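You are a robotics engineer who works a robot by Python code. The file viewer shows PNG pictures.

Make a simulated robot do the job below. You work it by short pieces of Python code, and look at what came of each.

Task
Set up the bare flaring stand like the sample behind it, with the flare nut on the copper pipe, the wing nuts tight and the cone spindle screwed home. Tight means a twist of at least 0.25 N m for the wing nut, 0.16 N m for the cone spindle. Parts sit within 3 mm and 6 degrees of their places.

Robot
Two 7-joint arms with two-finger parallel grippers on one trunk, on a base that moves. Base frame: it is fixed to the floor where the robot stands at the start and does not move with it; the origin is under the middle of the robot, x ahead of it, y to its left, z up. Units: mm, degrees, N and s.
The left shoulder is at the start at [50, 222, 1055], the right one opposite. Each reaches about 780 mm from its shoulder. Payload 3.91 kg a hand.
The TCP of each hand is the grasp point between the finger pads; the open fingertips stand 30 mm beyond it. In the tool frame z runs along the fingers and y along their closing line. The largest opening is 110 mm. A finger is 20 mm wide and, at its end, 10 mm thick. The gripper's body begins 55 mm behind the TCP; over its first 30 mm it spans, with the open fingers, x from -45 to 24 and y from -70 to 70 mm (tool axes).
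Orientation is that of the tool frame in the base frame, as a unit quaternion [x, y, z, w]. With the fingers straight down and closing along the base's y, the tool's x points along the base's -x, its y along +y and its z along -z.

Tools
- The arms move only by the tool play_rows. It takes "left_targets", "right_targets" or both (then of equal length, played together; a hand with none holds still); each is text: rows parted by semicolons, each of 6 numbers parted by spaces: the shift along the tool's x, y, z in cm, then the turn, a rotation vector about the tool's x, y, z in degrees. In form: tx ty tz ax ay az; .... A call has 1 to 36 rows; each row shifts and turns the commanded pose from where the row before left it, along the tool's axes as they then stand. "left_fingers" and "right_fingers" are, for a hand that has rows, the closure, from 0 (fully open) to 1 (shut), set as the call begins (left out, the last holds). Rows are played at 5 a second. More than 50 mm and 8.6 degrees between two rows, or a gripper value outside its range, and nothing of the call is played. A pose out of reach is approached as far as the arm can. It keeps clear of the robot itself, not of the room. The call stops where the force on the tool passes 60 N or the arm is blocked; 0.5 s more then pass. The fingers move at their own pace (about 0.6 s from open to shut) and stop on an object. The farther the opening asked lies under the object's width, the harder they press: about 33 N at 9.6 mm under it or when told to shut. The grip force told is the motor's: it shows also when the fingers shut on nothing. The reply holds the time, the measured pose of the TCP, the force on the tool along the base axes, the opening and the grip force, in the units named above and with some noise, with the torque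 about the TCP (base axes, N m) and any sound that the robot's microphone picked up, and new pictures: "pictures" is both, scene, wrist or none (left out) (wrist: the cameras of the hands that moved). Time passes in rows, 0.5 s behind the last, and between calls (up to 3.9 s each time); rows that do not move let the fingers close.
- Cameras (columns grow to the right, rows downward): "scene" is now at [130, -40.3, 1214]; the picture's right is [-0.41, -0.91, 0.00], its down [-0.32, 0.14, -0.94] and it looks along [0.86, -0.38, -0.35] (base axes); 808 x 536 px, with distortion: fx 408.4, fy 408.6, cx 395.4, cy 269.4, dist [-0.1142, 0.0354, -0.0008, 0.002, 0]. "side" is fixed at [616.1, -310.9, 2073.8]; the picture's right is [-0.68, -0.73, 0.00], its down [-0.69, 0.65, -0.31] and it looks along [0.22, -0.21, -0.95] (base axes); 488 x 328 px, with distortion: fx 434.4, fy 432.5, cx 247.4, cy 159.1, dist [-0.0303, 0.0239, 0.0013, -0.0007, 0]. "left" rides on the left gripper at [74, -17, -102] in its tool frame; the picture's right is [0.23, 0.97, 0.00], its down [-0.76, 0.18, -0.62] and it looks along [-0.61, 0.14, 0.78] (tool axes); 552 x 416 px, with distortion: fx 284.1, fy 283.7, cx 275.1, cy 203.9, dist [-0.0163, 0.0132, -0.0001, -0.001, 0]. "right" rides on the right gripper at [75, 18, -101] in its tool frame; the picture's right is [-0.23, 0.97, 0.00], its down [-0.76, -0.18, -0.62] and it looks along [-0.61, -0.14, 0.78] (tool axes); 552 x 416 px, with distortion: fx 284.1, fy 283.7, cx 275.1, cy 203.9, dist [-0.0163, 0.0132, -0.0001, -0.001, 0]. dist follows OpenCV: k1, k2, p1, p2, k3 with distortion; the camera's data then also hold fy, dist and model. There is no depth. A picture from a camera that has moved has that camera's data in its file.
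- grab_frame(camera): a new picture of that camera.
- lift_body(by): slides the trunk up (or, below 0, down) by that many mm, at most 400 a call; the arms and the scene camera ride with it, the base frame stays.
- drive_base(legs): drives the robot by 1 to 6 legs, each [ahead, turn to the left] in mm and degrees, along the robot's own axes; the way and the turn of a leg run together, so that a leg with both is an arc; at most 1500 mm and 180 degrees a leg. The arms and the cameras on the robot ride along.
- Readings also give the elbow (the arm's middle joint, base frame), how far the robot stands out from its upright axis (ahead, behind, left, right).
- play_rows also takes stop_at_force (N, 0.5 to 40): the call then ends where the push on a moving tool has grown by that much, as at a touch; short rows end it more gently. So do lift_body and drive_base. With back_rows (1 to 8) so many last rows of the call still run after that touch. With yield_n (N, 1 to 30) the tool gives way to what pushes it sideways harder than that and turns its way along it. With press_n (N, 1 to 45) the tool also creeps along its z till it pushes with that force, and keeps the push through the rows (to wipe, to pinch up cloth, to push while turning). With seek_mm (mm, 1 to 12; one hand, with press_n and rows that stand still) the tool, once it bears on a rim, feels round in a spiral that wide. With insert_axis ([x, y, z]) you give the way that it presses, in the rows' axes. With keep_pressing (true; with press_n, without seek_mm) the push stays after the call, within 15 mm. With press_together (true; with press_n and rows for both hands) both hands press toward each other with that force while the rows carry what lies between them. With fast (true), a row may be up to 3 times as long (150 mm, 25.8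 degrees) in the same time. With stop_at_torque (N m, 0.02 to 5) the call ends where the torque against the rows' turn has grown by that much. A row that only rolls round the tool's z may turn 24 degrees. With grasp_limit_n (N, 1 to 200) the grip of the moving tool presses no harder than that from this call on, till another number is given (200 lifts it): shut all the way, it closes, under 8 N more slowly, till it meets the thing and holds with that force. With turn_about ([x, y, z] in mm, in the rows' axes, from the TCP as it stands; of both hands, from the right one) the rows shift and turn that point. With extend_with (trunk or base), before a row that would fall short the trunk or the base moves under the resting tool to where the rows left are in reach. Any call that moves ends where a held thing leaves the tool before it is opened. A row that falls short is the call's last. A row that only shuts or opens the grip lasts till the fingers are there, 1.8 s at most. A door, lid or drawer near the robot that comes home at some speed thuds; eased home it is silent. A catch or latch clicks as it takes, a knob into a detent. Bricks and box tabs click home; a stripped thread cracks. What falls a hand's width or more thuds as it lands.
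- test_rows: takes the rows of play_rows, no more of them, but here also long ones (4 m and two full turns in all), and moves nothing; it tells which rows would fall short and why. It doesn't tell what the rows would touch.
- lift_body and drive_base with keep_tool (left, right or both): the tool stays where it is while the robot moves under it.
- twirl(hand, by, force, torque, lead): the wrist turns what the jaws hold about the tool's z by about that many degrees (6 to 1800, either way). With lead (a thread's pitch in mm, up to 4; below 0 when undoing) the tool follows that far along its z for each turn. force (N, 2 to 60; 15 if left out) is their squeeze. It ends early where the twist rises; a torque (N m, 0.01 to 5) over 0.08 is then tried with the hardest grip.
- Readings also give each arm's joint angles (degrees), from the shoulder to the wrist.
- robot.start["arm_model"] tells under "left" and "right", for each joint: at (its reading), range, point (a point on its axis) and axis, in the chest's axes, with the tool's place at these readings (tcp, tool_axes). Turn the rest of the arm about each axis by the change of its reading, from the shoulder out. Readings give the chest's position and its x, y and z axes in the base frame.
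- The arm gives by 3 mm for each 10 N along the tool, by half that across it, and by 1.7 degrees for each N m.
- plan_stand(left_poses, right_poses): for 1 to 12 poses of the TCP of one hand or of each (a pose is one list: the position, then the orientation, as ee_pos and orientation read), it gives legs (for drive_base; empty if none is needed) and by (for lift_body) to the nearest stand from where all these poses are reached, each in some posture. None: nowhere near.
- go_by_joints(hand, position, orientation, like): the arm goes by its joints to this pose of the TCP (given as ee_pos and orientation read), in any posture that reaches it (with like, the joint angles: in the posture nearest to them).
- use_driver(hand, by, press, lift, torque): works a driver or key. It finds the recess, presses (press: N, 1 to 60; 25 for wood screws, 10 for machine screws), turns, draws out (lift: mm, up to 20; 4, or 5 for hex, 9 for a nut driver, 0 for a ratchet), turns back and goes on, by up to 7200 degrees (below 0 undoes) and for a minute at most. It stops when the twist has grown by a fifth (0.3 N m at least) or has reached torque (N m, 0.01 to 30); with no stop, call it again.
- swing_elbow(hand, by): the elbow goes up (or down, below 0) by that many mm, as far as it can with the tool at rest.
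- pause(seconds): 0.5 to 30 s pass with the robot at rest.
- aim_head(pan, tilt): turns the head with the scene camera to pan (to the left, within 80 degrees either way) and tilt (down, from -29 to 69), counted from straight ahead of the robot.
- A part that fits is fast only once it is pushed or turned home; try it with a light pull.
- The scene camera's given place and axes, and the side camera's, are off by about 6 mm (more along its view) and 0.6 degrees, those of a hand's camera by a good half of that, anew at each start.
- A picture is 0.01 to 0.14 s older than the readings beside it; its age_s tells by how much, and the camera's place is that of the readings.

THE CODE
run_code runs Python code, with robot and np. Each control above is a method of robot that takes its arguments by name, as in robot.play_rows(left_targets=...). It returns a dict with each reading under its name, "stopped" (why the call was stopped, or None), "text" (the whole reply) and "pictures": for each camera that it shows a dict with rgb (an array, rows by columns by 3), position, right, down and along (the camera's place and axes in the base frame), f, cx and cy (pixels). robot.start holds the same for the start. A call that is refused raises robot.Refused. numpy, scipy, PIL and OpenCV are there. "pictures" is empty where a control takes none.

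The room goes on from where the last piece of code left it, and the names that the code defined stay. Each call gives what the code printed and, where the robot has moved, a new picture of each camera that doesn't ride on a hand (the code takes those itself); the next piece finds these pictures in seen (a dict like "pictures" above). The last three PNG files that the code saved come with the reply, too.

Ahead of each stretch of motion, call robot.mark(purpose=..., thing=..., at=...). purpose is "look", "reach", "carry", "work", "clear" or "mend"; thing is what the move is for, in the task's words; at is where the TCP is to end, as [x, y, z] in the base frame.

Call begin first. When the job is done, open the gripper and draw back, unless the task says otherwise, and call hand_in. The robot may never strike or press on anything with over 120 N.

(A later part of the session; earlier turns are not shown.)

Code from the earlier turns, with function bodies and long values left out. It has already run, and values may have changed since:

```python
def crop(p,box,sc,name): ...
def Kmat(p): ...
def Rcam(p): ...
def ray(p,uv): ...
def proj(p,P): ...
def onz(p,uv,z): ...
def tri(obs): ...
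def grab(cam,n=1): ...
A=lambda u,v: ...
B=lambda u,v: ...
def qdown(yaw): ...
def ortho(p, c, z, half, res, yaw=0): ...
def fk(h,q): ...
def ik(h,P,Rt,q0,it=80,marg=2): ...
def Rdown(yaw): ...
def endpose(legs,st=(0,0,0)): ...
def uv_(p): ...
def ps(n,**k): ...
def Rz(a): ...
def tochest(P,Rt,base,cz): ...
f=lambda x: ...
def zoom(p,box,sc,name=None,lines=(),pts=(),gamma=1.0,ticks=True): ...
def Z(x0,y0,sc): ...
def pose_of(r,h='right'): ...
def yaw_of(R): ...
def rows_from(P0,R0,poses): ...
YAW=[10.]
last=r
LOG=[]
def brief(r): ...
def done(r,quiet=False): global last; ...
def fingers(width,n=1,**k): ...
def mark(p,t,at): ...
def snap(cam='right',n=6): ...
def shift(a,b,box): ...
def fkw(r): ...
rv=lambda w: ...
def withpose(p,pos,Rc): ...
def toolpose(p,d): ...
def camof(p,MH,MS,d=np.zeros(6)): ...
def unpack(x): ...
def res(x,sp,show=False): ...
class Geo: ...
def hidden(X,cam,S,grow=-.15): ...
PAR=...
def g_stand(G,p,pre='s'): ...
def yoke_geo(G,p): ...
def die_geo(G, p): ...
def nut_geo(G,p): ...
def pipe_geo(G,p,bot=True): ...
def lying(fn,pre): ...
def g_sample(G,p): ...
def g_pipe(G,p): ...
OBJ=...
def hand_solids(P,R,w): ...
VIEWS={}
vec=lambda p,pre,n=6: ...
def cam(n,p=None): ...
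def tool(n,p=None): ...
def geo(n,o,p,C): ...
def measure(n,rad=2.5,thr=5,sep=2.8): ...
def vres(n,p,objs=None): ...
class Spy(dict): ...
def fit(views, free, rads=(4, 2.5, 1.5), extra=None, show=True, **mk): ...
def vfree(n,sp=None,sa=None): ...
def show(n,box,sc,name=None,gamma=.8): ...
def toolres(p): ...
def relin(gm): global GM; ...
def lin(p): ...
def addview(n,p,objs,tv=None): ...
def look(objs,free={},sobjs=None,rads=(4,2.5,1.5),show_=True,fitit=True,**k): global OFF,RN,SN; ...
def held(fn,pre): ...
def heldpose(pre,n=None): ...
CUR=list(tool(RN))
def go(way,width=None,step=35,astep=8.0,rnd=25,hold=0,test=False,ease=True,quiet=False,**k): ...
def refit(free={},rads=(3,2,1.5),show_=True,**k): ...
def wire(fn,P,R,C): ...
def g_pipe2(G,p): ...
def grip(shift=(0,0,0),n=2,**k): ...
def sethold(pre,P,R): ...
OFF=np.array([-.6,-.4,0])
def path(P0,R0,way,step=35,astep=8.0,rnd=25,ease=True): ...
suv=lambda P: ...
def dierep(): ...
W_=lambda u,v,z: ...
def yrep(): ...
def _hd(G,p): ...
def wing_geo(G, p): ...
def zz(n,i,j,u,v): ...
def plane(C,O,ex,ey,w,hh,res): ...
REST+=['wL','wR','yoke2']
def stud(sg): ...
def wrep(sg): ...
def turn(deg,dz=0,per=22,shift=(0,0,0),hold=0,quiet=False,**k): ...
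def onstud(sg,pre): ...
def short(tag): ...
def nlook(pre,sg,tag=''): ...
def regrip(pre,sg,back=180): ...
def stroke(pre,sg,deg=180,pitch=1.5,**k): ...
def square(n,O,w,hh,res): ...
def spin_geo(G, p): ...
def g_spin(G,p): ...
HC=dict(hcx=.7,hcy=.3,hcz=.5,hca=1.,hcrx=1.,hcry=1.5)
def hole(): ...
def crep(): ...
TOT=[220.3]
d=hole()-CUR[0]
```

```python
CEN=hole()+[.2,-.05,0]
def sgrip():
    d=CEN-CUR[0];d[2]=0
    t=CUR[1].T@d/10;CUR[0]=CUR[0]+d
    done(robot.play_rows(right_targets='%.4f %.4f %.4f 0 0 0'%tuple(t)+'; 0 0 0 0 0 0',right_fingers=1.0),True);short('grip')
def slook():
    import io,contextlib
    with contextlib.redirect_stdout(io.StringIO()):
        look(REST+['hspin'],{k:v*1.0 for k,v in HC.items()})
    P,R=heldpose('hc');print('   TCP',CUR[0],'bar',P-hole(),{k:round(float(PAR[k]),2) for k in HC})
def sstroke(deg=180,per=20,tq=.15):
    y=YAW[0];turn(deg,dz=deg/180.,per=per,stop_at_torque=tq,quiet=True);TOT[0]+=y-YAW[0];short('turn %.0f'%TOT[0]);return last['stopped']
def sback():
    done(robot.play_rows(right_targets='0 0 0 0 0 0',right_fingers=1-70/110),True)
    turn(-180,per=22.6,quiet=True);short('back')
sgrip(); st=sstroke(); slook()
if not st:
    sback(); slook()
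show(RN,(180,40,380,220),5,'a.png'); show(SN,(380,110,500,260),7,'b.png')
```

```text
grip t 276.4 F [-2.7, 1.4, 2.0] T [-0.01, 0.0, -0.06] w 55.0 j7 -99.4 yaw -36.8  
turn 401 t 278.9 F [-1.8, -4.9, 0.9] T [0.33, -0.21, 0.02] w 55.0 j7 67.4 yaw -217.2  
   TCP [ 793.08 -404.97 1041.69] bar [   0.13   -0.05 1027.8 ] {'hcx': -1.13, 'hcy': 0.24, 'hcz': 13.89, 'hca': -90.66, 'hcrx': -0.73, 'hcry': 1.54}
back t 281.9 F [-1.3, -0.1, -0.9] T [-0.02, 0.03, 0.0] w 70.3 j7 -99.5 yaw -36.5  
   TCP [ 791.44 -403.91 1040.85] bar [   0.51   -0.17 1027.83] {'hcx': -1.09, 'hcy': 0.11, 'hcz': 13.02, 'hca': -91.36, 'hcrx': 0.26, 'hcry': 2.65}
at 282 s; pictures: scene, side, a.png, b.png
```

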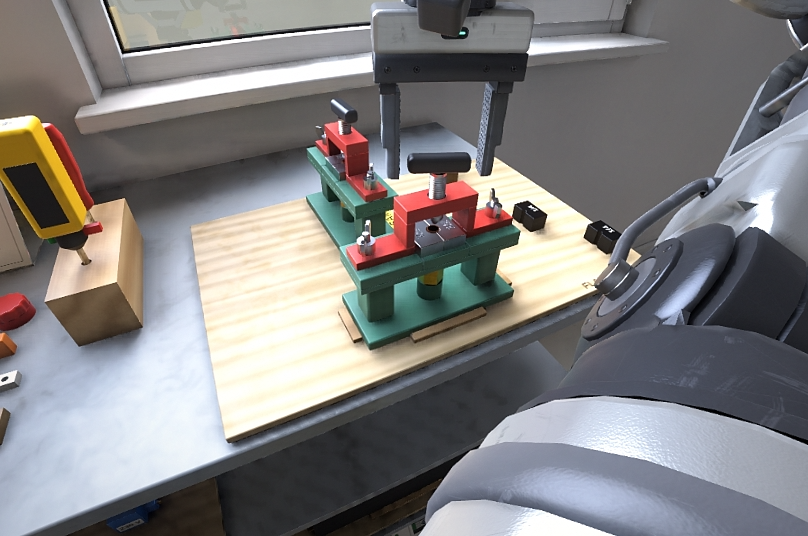

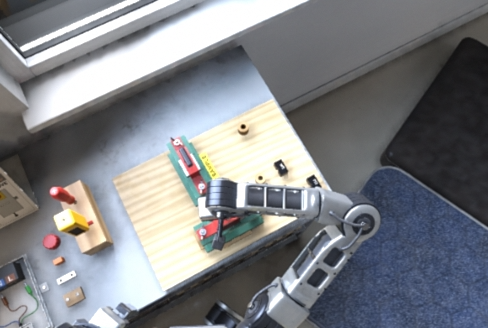

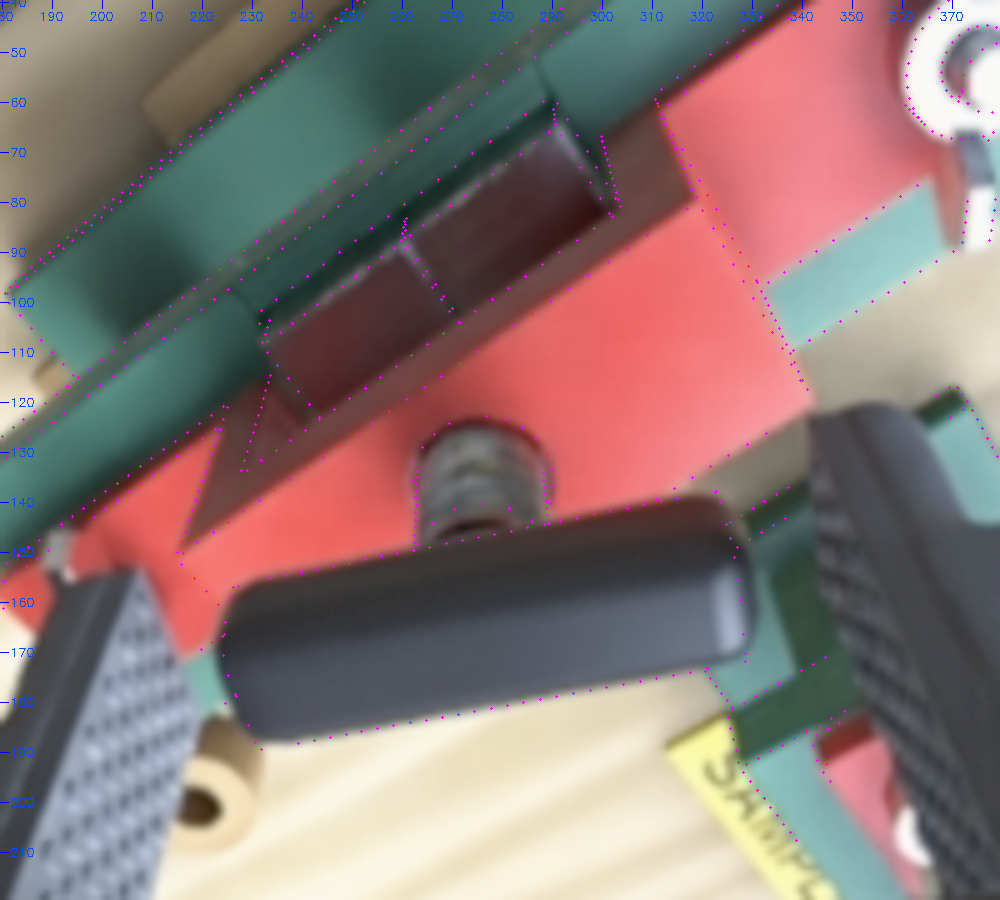

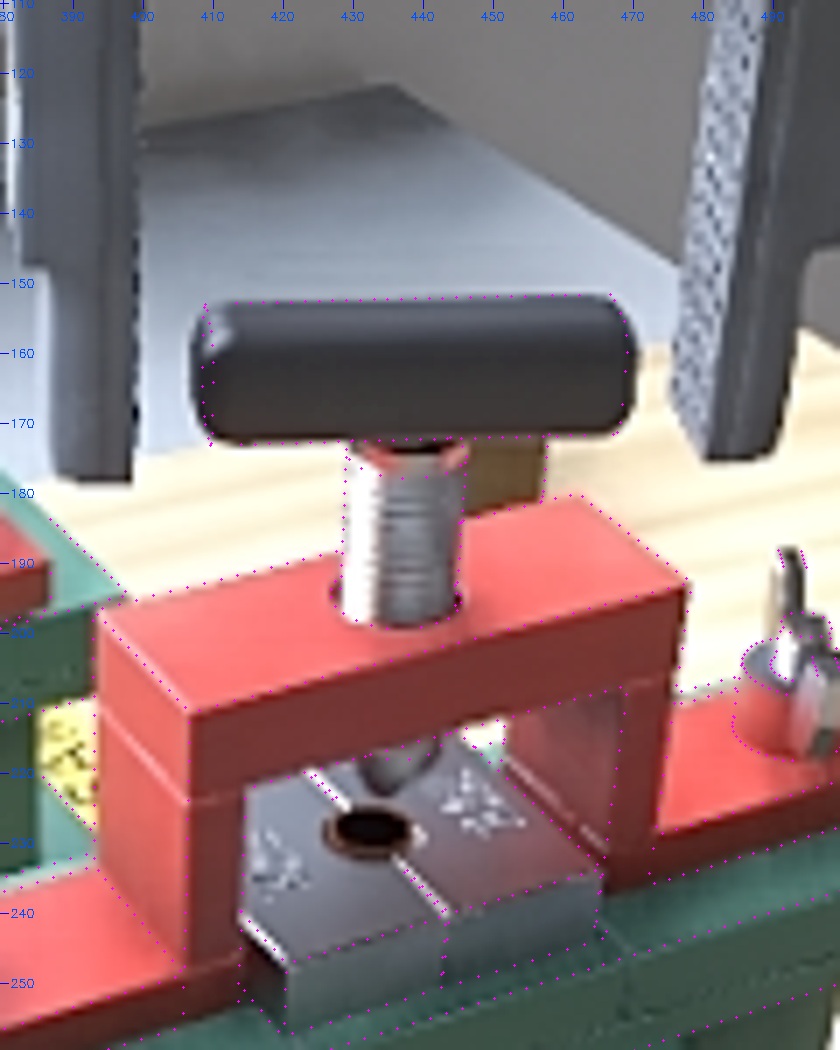

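```python
for i in range(2):
    sgrip(); st=sstroke(); slook()
    if st: break
    sback(); slook()
    if abs(PAR['hcx'])>2.5 or abs(PAR['hcy'])>2 or abs(PAR['hca']+90.5)>5: print('check'); break
show(RN,(180,40,380,220),5,'a.png'); show(SN,(380,110,500,260),7,'b.png')
```

```text
grip t 282.8 F [-0.2, 0.6, 1.0] T [0.01, 0.02, 0.0] w 55.1 j7 -99.3 yaw -36.5  
turn 581 t 285.1 F [-4.7, 1.2, -0.8] T [0.31, 0.04, 0.07] w 55.1 j7 67.4 yaw -216.9  
   TCP [ 792.69 -404.8  1039.58] bar [  -0.31   -0.06 1026.72] {'hcx': -1.04, 'hcy': 0.39, 'hcz': 12.87, 'hca': -90.89, 'hcrx': -0.67, 'hcry': 3.65}
back t 287.8 F [0.1, -0.7, 0.0] T [0.0, -0.02, -0.01] w 70.3 j7 -98.7 yaw -36.7  
   TCP [ 793.51 -404.3  1040.98] bar [   1.05    0.7  1027.31] {'hcx': 0.88, 'hcy': 0.24, 'hcz': 13.66, 'hca': -91.45, 'hcrx': 0.3, 'hcry': 6.17}
grip t 288.7 F [1.6, -1.8, 0.7] T [-0.08, -0.05, 0.01] w 55.1 j7 -99.9 yaw -36.7  
turn 761 t 291.1 F [-0.8, 3.4, -1.1] T [0.41, 0.01, 0.06] w 55.0 j7 67.0 yaw -216.8  
   TCP [ 791.55 -404.03 1039.82] bar [  -0.57   -0.03 1025.71] {'hcx': 0.15, 'hcy': 0.49, 'hcz': 14.1, 'hca': -91.2, 'hcrx': -0.42, 'hcry': 5.73}
back t 293.6 F [0.0, -0.2, 0.6] T [-0.02, 0.01, 0.0] w 70.1 j7 -99.4 yaw -36.6  
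   TCP [ 791.55 -404.28 1039.75] bar [   0.48   -0.19 1026.22] {'hcx': -0.8, 'hcy': 0.35, 'hcz': 13.53, 'hca': -91.28, 'hcrx': 0.01, 'hcry': 5.78}
at 294 s; pictures: scene, side, a.png, b.png
```

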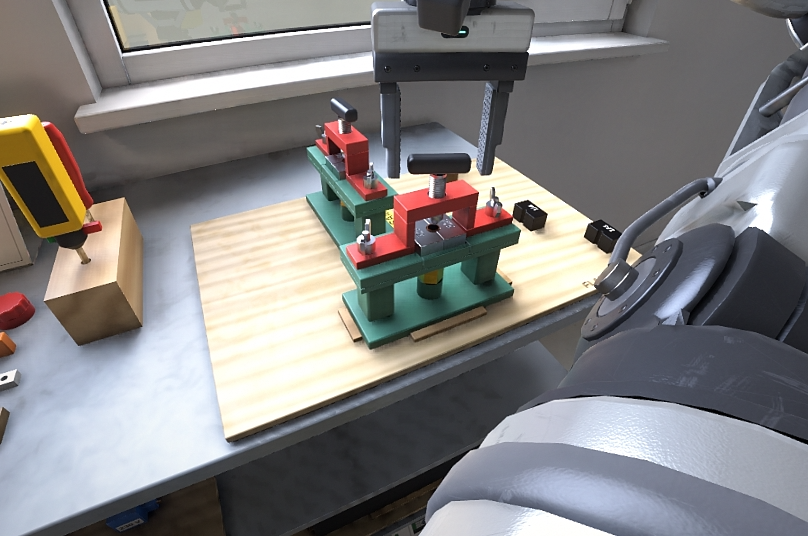

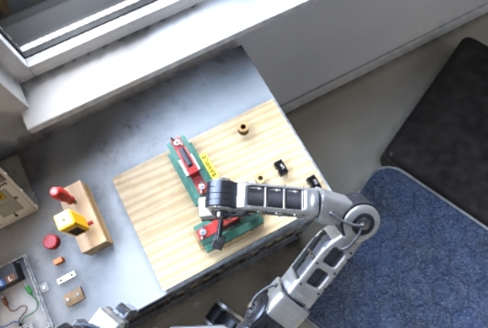

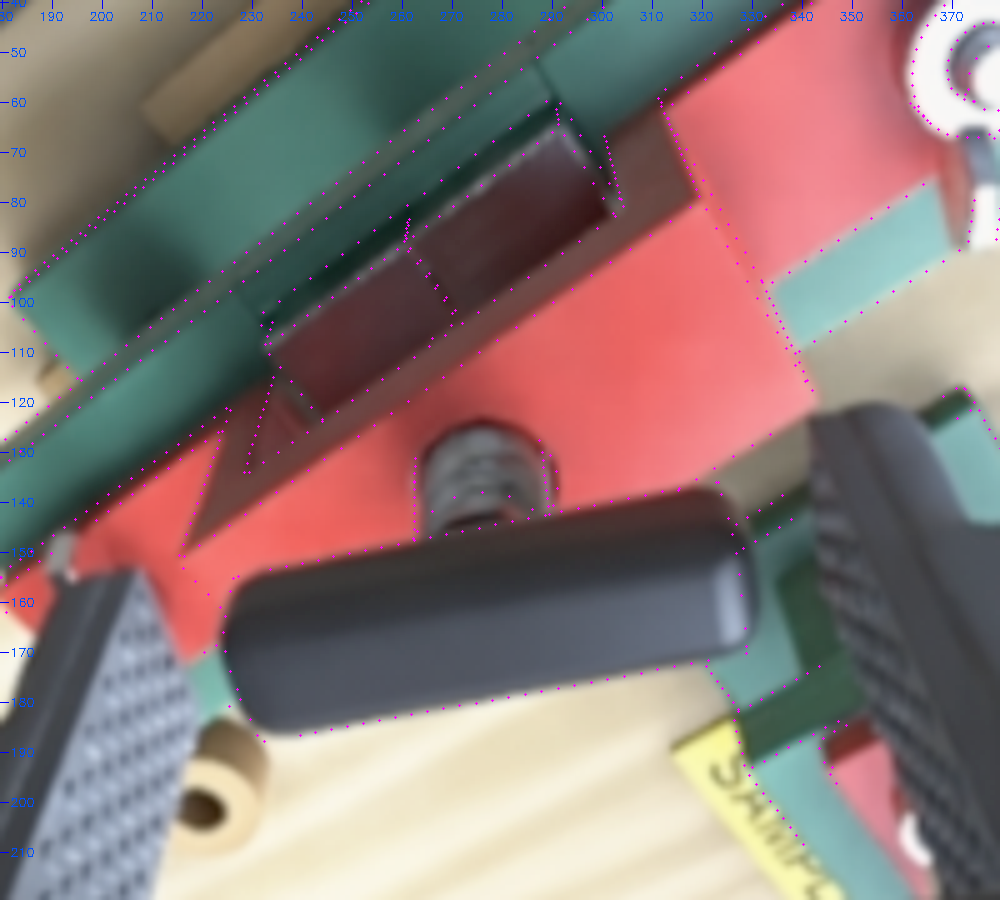

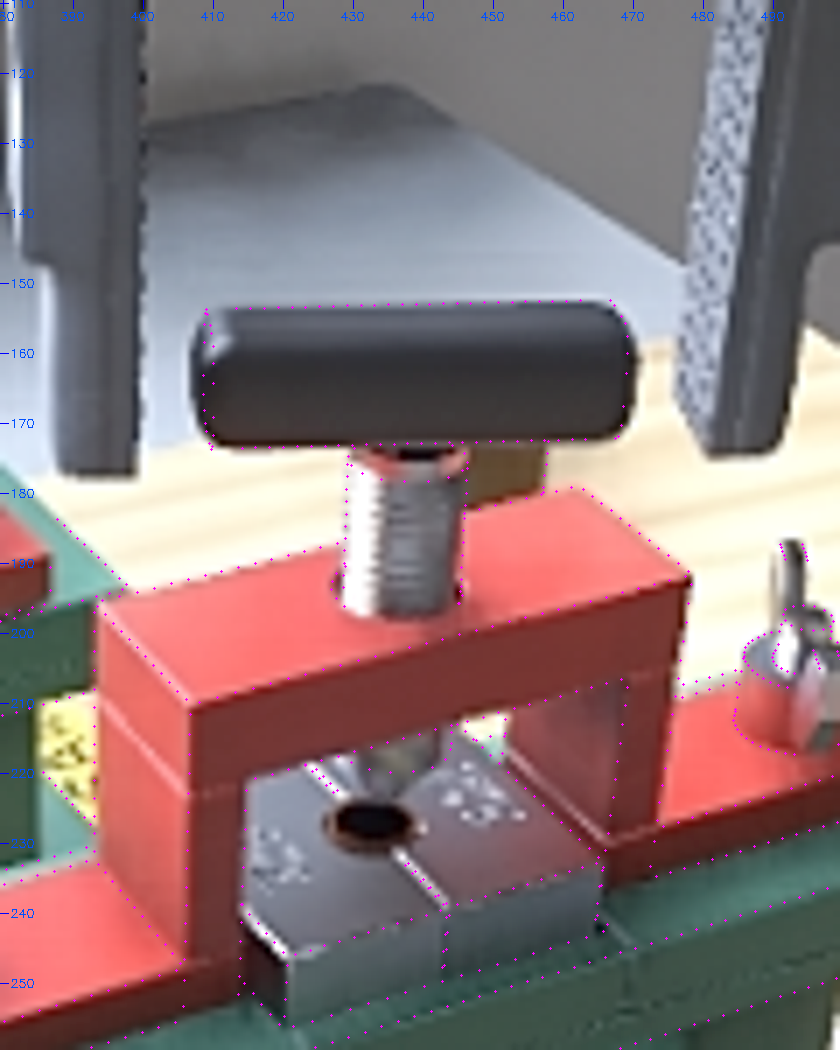

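```python
PAR['hcry']=0.;PAR['hcrx']=0.
def slook():
    import io,contextlib
    with contextlib.redirect_stdout(io.StringIO()):
        look(REST+['hspin'],{k:v*1.0 for k,v in HC.items() if k not in('hcrx','hcry')})
    P,R=heldpose('hc');print('   TCP',CUR[0],'bar',P-hole(),{k:round(float(PAR[k]),2) for k in HC})
for i in range(3):
    sgrip(); st=sstroke(); slook()
    if st: break
    sback(); slook()
    if abs(PAR['hcx'])>2.5 or abs(PAR['hcy'])>2 or abs(PAR['hca']+90.5)>5: print('check'); break
show(RN,(180,40,380,220),5,'a.png'); show(SN,(380,110,500,260),7,'b.png')
```

```text
grip t 294.6 F [-3.3, 1.9, -0.8] T [-0.03, -0.01, -0.03] w 55.3 j7 -99.6 yaw -36.6  
turn 942 t 296.8 F [-3.5, -0.6, 2.7] T [0.23, -0.22, 0.04] w 55.3 j7 67.4 yaw -217.0  
   TCP [ 792.4  -404.56 1039.24] bar [   0.     -0.64 1024.91] {'hcx': -0.08, 'hcy': 0.7, 'hcz': 14.33, 'hca': -91.37, 'hcrx': 0.0, 'hcry': 0.0}
back t 299.8 F [-0.6, 0.7, 0.1] T [-0.02, 0.0, 0.01] w 70.4 j7 -100.5 yaw -36.7  
   TCP [ 791.32 -405.06 1038.81] bar [   0.07   -0.06 1024.9 ] {'hcx': -0.1, 'hcy': 0.96, 'hcz': 13.91, 'hca': -91.56, 'hcrx': 0.0, 'hcry': 0.0}
grip t 300.8 F [0.4, 0.4, -0.2] T [-0.06, -0.03, -0.01] w 55.3 j7 -100.4 yaw -36.7  
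turn 1122 t 303.0 F [-3.7, -1.0, 0.5] T [0.35, -0.07, 0.04] w 55.3 j7 67.1 yaw -216.8  
   TCP [ 792.08 -404.33 1038.01] bar [  -0.04   -0.76 1023.89] {'hcx': 0.38, 'hcy': 0.8, 'hcz': 14.12, 'hca': -91.68, 'hcrx': 0.0, 'hcry': 0.0}
back t 306.1 F [-0.4, -1.1, 0.2] T [0.02, 0.01, 0.01] w 70.2 j7 -98.9 yaw -36.5  
   TCP [ 791.72 -403.8  1037.15] bar [   0.36    0.53 1024.07] {'hcx': -0.42, 'hcy': 0.34, 'hcz': 13.08, 'hca': -91.62, 'hcrx': 0.0, 'hcry': 0.0}
grip t 306.8 F [-4.6, -0.7, 0.4] T [-0.03, -0.12, -0.05] w 55.2 j7 -98.9 yaw -36.5  
turn 1302 t 309.0 F [1.1, 1.8, 0.4] T [0.2, -0.18, 0.0] w 55.2 j7 66.7 yaw -216.6  
   TCP [ 792.46 -404.58 1036.33] bar [   0.03   -0.62 1022.92] {'hcx': -0.12, 'hcy': 0.66, 'hcz': 13.41, 'hca': -91.51, 'hcrx': 0.0, 'hcry': 0.0}
back t 312.0 F [0.1, 0.4, 0.8] T [0.0, 0.0, -0.03] w 70.1 j7 -99.4 yaw -36.8  
   TCP [ 793.34 -404.78 1036.35] bar [   0.59    0.61 1022.97] {'hcx': 1.35, 'hcy': 0.4, 'hcz': 13.37, 'hca': -91.45, 'hcrx': 0.0, 'hcry': 0.0}
at 312 s; pictures: scene, side, a.png, b.png
```

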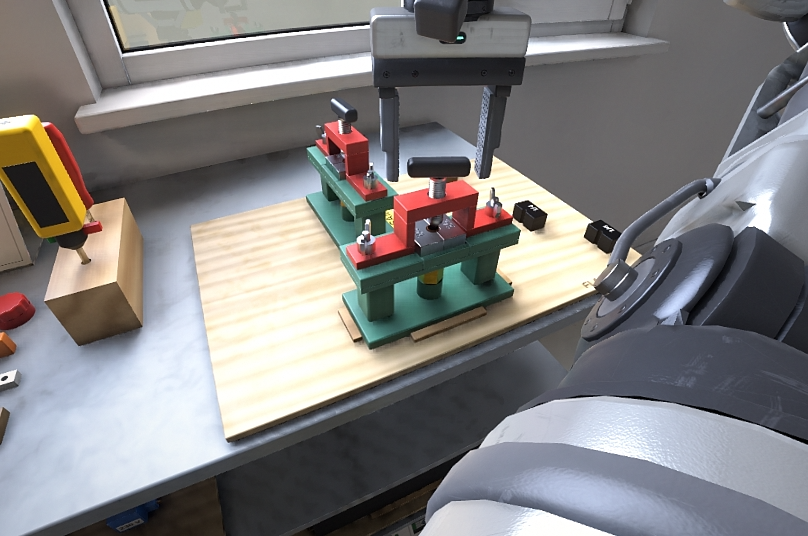

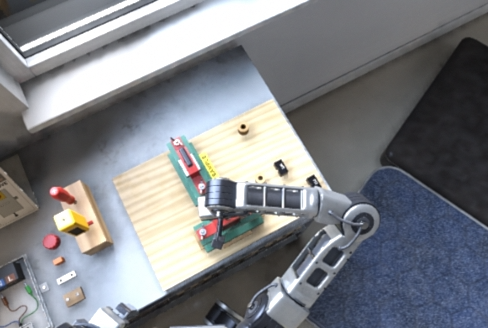

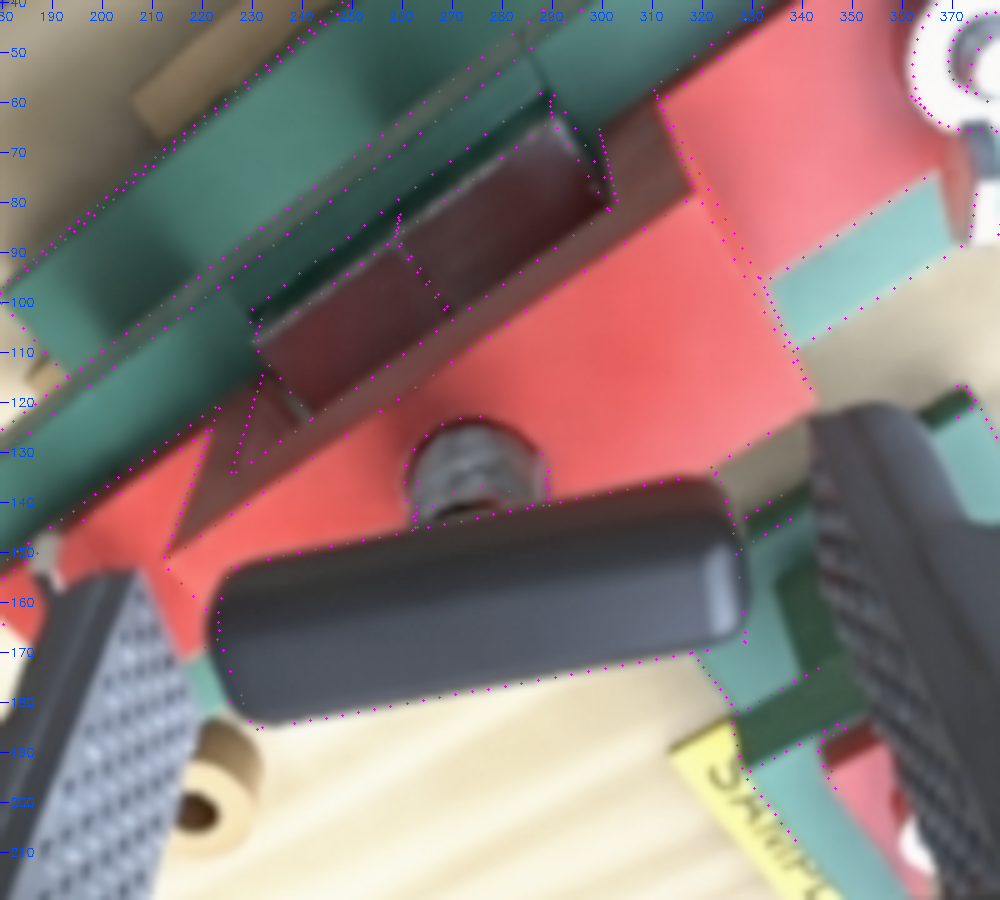

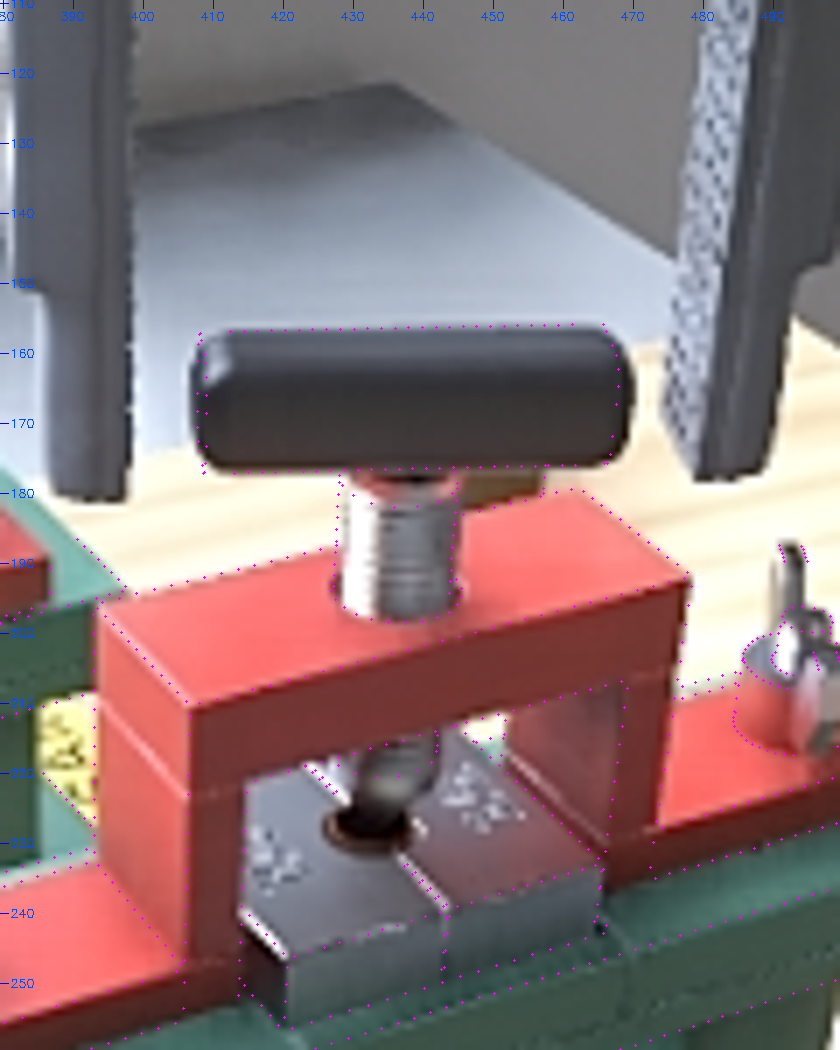

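```python
def rolls(lst,hold=3,**k):
    P0,R0=CUR;y0=YAW[0];c=np.cumsum(lst)
    pp=[(P0+R0[:,2]*a/180.,R0@Rz(a)) for a in c];pp+=[pp[-1]]*hold
    r=robot.play_rows(right_targets=rows_from(P0,R0,pp),**k)
    P,R=pose_of(r);yg=y0-c[-1]/2;YAW[0]=yg+((yaw_of(R)-yg+180)%360-180);TOT[0]+=y0-YAW[0]
    if r['stopped']: CUR[:]=[P+OFF,R]
    else: CUR[:]=pp[-1]
    done(r,True);short('roll %.0f'%TOT[0]);print([l for l in r['text'].split('\n') if 'mean' in l])
sgrip()
rolls([14,20,20,20,20,17,12,8,5,4,3,3],stop_at_torque=.3)
slook()
show(RN,(180,40,380,220),5,'a.png'); show(SN,(380,110,500,260),7,'b.png')
```

```text
grip t 312.9 F [4.9, 0.5, 1.8] T [0.03, 0.03, -0.05] w 55.1 j7 -99.2 yaw -36.8  
roll 1441 t 315.9 F [0.1, -0.5, -0.1] T [-0.03, 0.0, -0.03] w 55.0 j7 27.9 yaw -176.2 stopped in row 11 (right hand): the torque grew by the amount asked; the commanded pose is now the measured one 
[]
   TCP [ 791.57 -404.57 1035.94] bar [   0.3     0.08 1022.3 ] {'hcx': 0.74, 'hcy': -0.18, 'hcz': 13.64, 'hca': -90.66, 'hcrx': 0.0, 'hcry': 0.0}
at 316 s; pictures: scene, side, a.png, b.png
```

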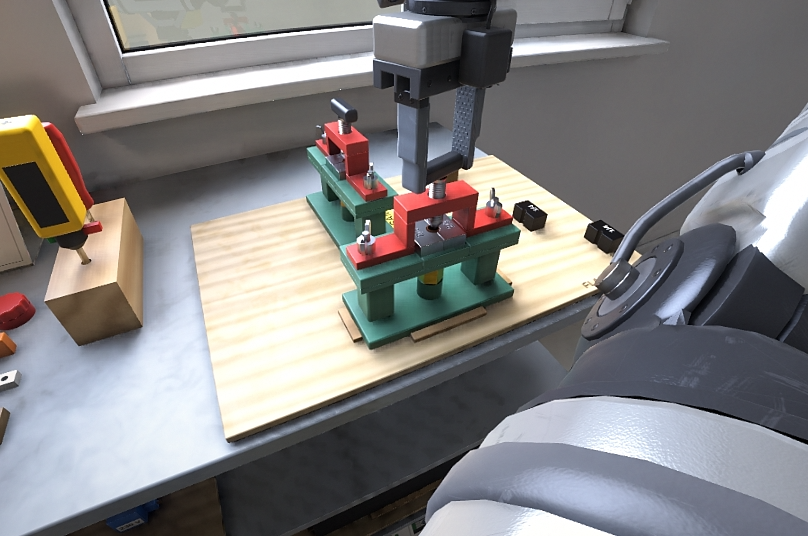

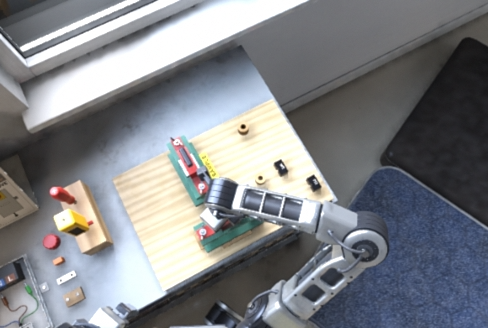

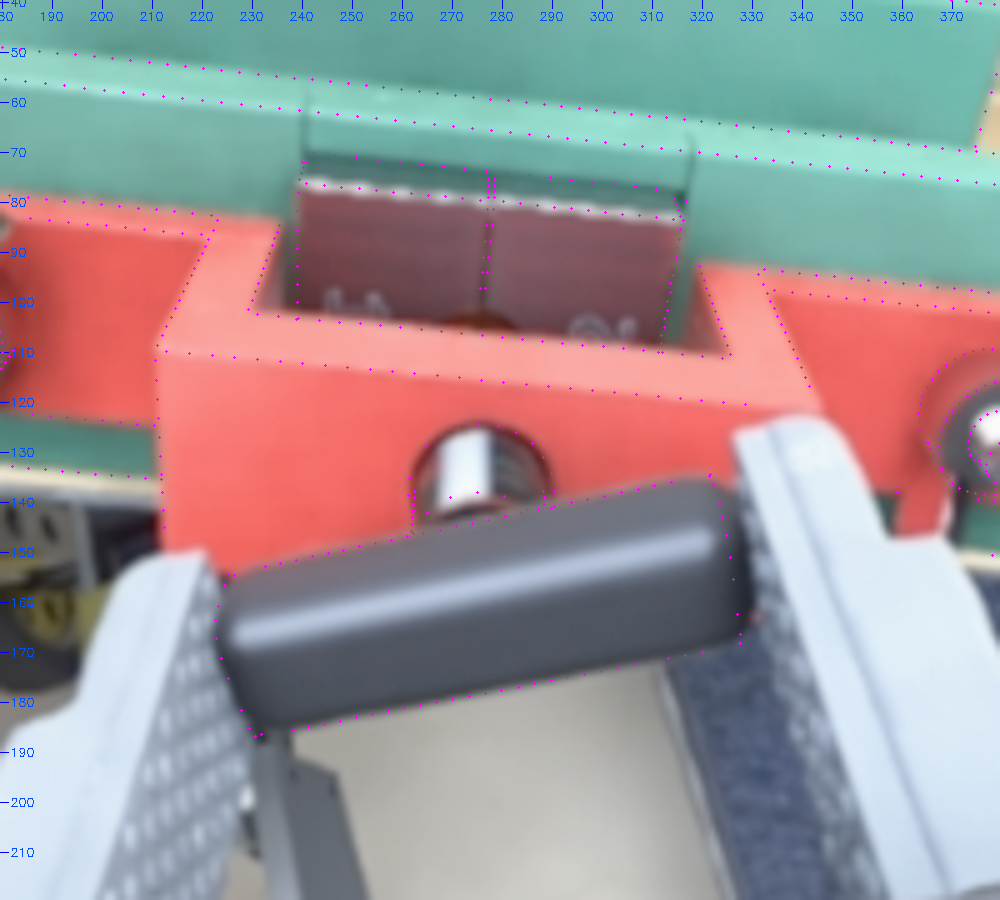

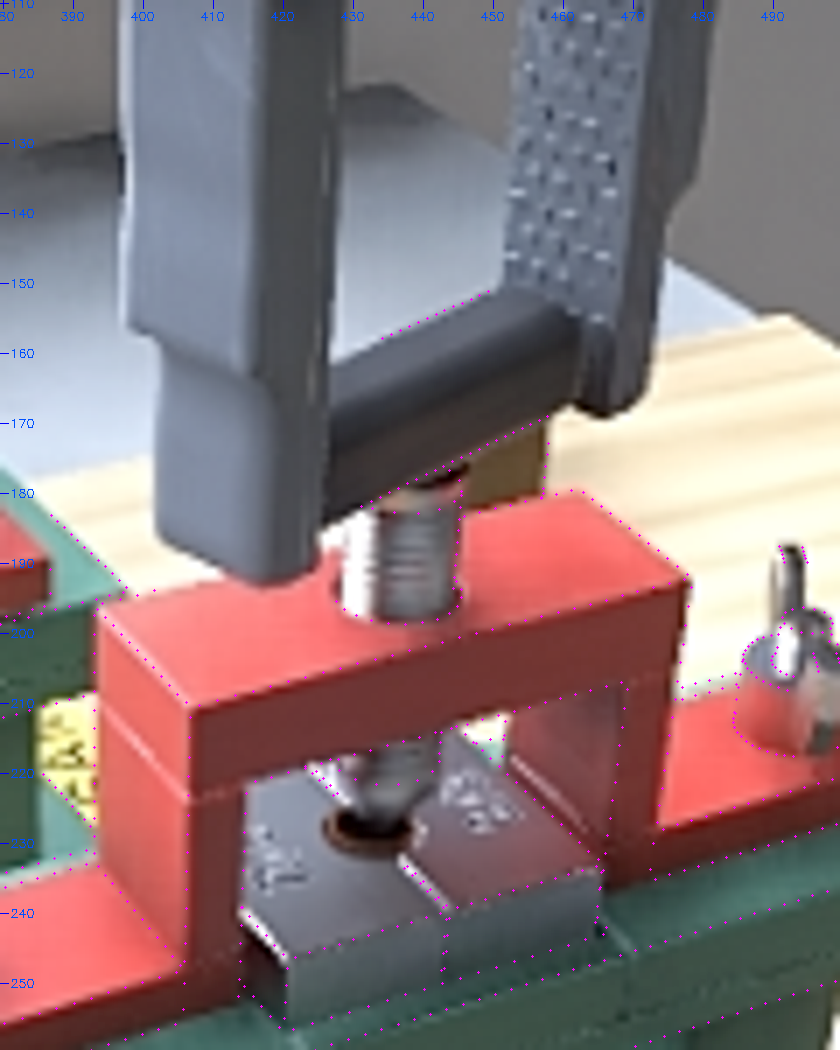

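```python
rolls([1.5,1.5,1.0],hold=2)
print(last['text'])
```

```text
roll 1443 t 317.0 F [0.6, -1.0, 0.9] T [0.01, -0.04, 1.15] w 55.1 j7 29.3 yaw -177.8  
['left_mean force: [0.02, -0.15, 0.08]', 'right_mean force: [0.49, -2.18, 0.14]']
clock: 317.0
left_ee_pos: [737.1, -75.4, 1229.6]
left_orientation: [-0.093, 0.996, -0.001, 0.0]
left_wrist_force: [-0.1, -0.8, 0.3]
left_mean force: [0.02, -0.15, 0.08]
left_ft_torque: [0.02, -0.03, 0.01]
left_grip_width: 109.9
left_grip_force: 0.1
left_joint angles: [138.9, 4.5, -76.4, 72.3, -43.8, 115.5, -94.9]
left_elbow: [653.1, 165.0, 1278.1]
right_ee_pos: [792.4, -404.7, 1036.1]
right_orientation: [1.0, 0.019, -0.002, 0.001]
right_wrist_force: [0.6, -1.0, 0.9]
right_mean force: [0.49, -2.18, 0.14]
right_ft_torque: [0.01, -0.04, 1.15]
right_grip_width: 55.1
right_grip_force: 33.2
right_joint angles: [20.9, 131.1, -6.1, 123.2, -47.7, 84.4, 29.3]
right_elbow: [540.8, -540.7, 1244.3]
right joints allow a turn about the tool's z of: [150.0, -220.0]
trunk travel left (down, up): [-296.0, 186.0]
robot x, y, heading: [459.3, -103.1, 10.4]
stands out: [371.0, 293.0, 293.0, 520.0]
chest position: [459.8, -102.0, 1054.1]
chest axes: [[0.9832, 0.1828, 0.0], [-0.1828, 0.9832, 0.0002], [0.0, -0.0002, 1.0]]
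head pan, tilt: [-51.9, 40.0]
at 317 s; pictures: scene, side
```

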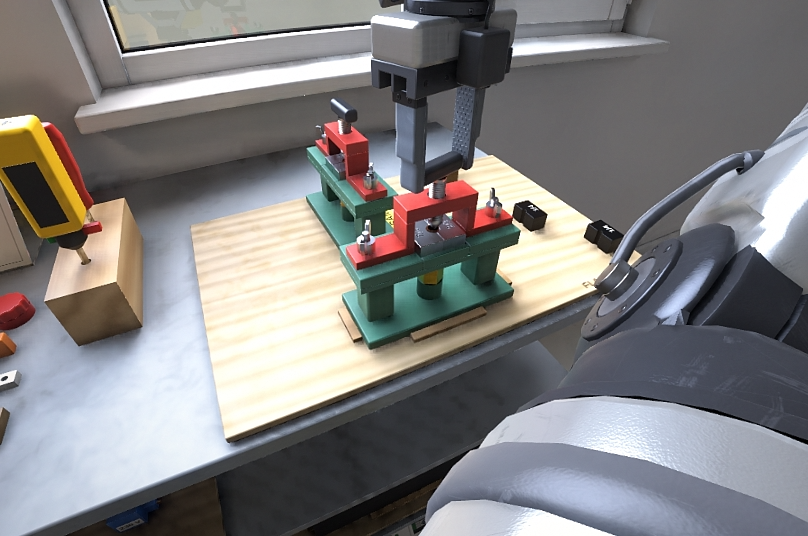

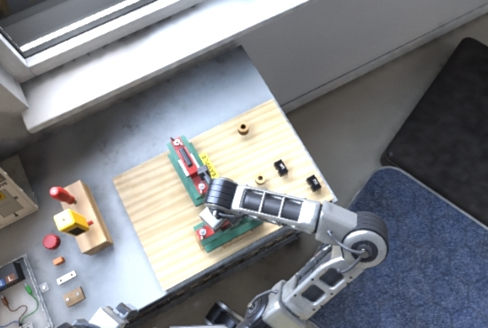

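```python
slook()
END=np.array([745.,-440.,1160.])
mark('clear','cone spindle',END)
done(robot.play_rows(right_targets='0 0 0 0 0 -1.5',right_fingers=1-85/110),True);short('open')
P,R=pose_of(last);CUR[:]=[P+OFF,R]
way=[(CUR[0]+[0,0,55],None),(END,None)]
go(way,step=20,test=True)
go(way,step=20,width=110,quiet=True);short('clear')
print(last['text'])
```

```text
TCP [ 792.27 -404.41 1035.9 ] bar [   0.28    0.31 1022.24] {'hcx': 0.01, 'hcy': -0.35, 'hcz': 13.66, 'hca': -89.37, 'hcrx': 0.0, 'hcry': 0.0}
open t 317.6 F [0.5, 0.3, -0.2] T [-0.03, -0.01, 0.0] w 85.3 j7 29.6 yaw -177.8  
11 every row is in reach
clear t 320.2 F [-0.2, -0.5, -0.7] T [0.02, -0.02, 0.0] w 109.9 j7 22.5 yaw -178.2  
clock: 320.2
left_ee_pos: [737.0, -75.3, 1229.7]
left_orientation: [-0.093, 0.996, -0.001, 0.0]
left_wrist_force: [-0.5, -0.1, -0.2]
left_ft_torque: [-0.02, 0.03, 0.01]
left_grip_width: 109.9
left_grip_force: 0.0
left_joint angles: [138.9, 4.6, -76.4, 72.4, -43.9, 115.4, -94.9]
left_elbow: [658.4, 166.4, 1283.2]
right_ee_pos: [745.9, -441.5, 1159.8]
right_orientation: [1.0, 0.015, -0.002, 0.0]
right_wrist_force: [-0.2, -0.5, -0.7]
right_ft_torque: [0.02, -0.02, 0.0]
right_grip_width: 109.9
right_grip_force: 0.0
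right_joint angles: [31.7, 133.9, 0.6, 107.4, -39.9, 109.5, 22.5]
right_elbow: [497.4, -537.9, 1237.5]
right joints allow a turn about the tool's z of: [160.0, -200.0]
trunk travel left (down, up): [-296.0, 186.0]
robot x, y, heading: [459.3, -103.1, 10.4]
stands out: [323.0, 293.0, 293.0, 505.0]
chest position: [458.5, -102.7, 1053.6]
chest axes: [[0.9832, 0.1827, 0.0001], [-0.1827, 0.9832, 0.0001], [0.0, -0.0001, 1.0]]
head pan, tilt: [-51.9, 40.0]
at 320 s; pictures: scene, side
```

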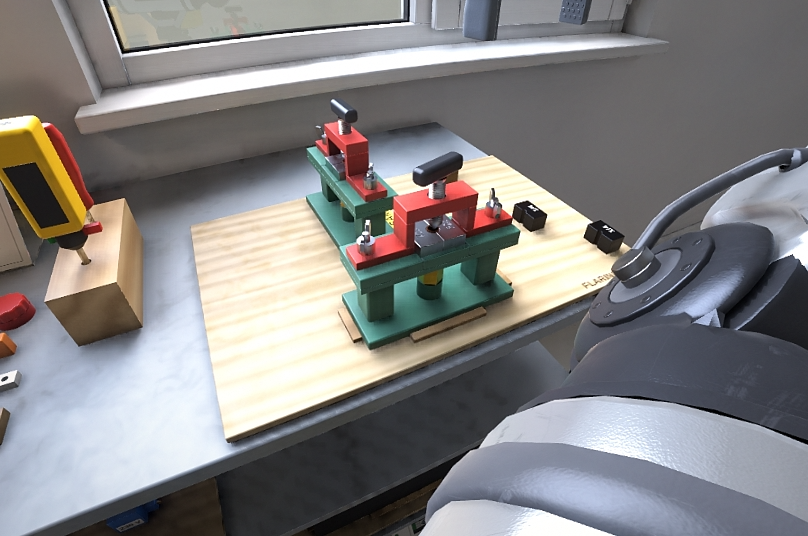

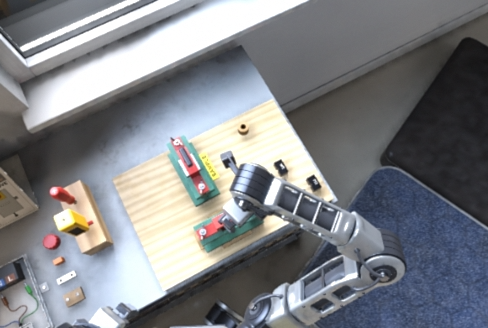

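```python
look(REST,{})
zoom(VIEWS[SN],(290,90,560,360),4,'a.png',gamma=.8)
zoom(VIEWS[RN],(0,0,552,300),2,'b.png',gamma=.9)
show(SN,(335,140,530,320),6,'c.png')
keys=('sound','heard','crack','thud','click','microphone')
n=0
for e in LOG:
    t=e if isinstance(e,str) else (e.get('text','') if isinstance(e,dict) else str(e))
    for l in t.split('\n'):
        if any(k in l.lower() for k in keys): print(t.split('\n')[0],l);n+=1
print(len(LOG),'entries;',n,'sounds')
print({k:round(float(v),2) for k,v in PAR.items() if k[:2] in('n1','n2','d1','d2','y2')})
```

```text
rc140 off [-0.92  1.11  0.01  0.11 -0.12 -0.14] scene [-0.17 -0.2   0.03] true TCP [ 744.98 -440.39 1159.81] {}
    rc140 {'stand': (75, 0.29), 'b2': (47, 0.05), 'd2': (3, 0.06), 'yoke2': (97, 0.2), 'n1': (40, 0.16), 'n2': (33, 0.3)}
    sc140 {'stand': (283, 0.16), 'sample': (350, 0.21), 'b1': (58, 0.09), 'b2': (59, 0.13), 'nut2': (7, 0.04), 'd1': (13, 0.27), 'd2': (16, 0.18), 'yoke2': (235, 0.14), 'n1': (24, 0.07), 'n2': (17, 0.19), 'holder': (15, 0.54)}
    true-expected [-0.02 -0.39 -0.19]
172 entries; 0 sounds
{'d1u': -0.03, 'd1v': 13.17, 'd1z': 926.12, 'd1a': 0.34, 'd2u': 0.15, 'd2v': -12.18, 'd2z': 926.2, 'd2a': 0.0, 'n1z': 946.57, 'n1a': -1486.4, 'n2z': 946.81, 'n2a': -1482.73}
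at 320 s; pictures: a.png, b.png, c.png
```

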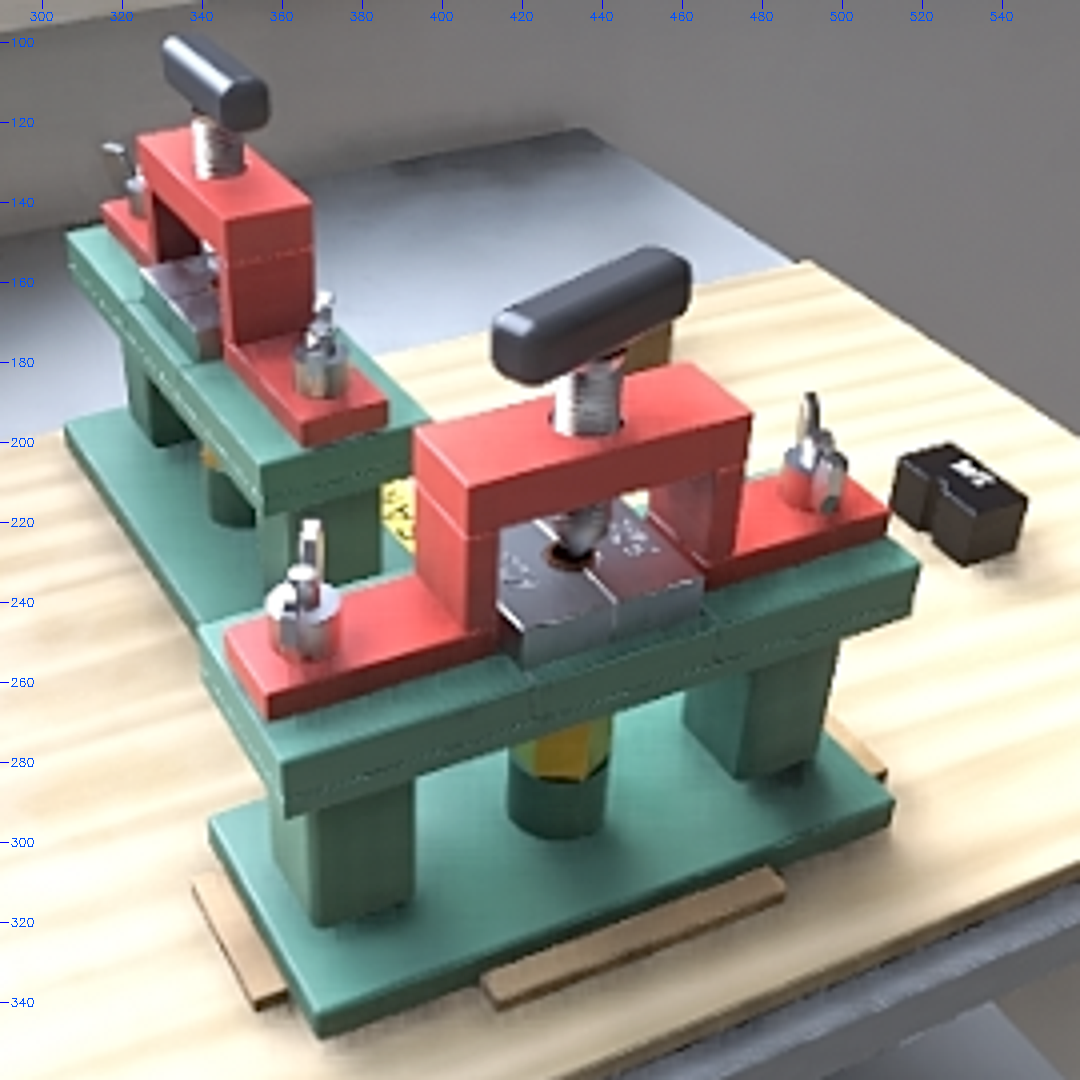

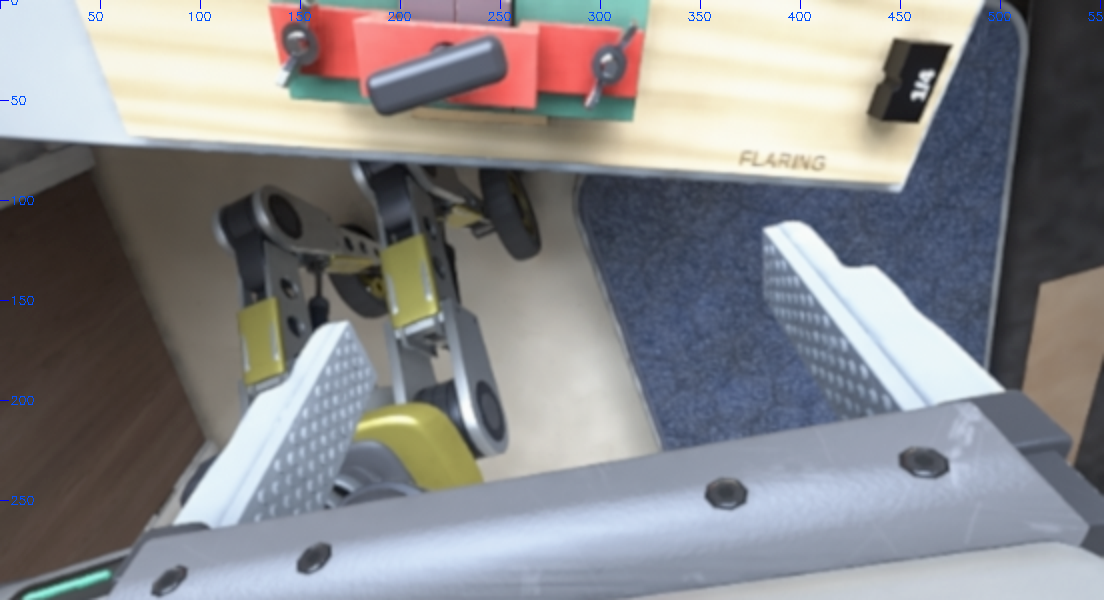

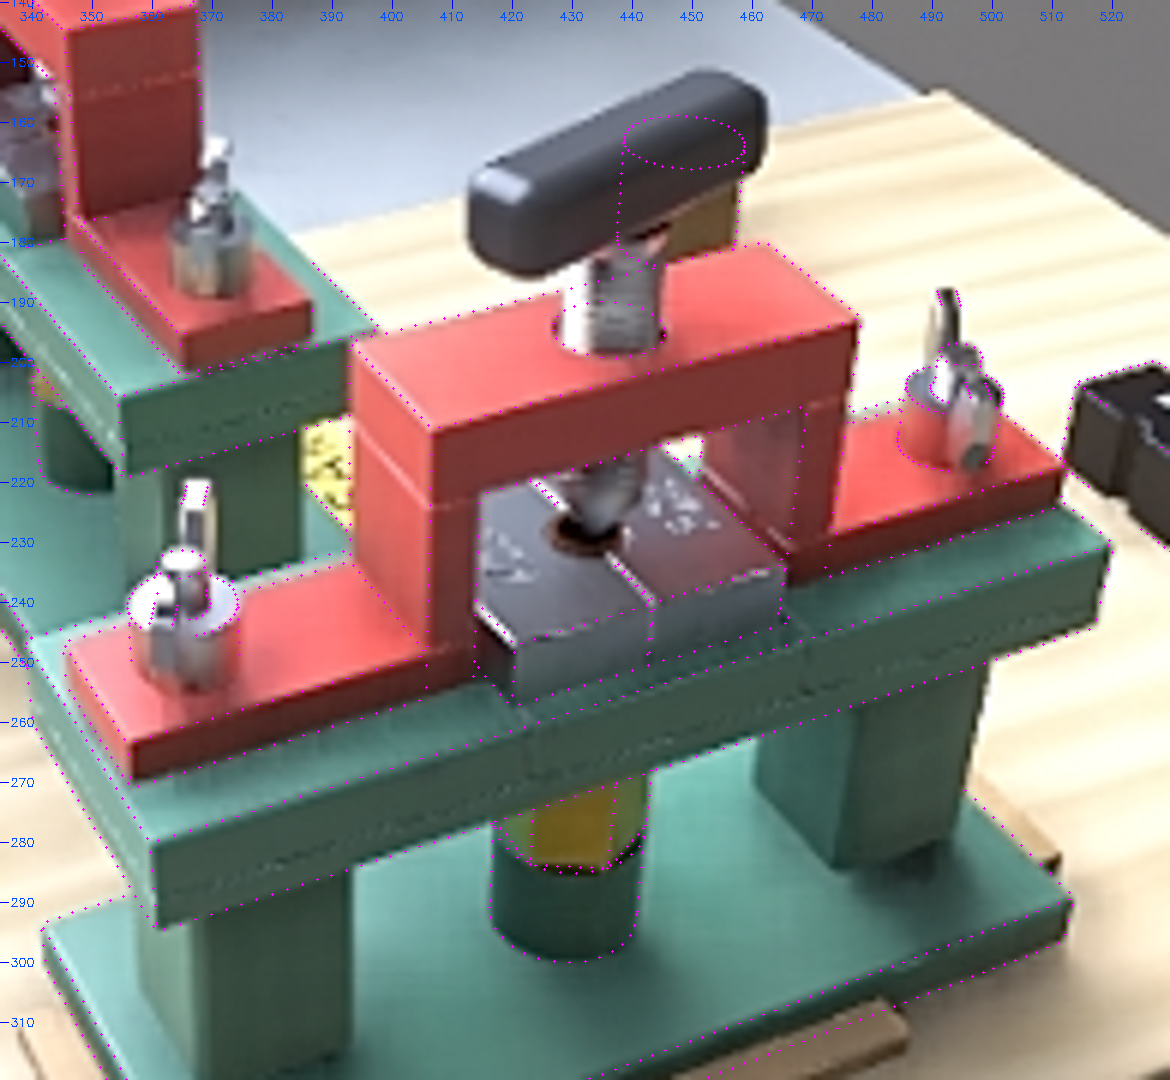

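Request:
hand_in()

```text
Handed in.
```

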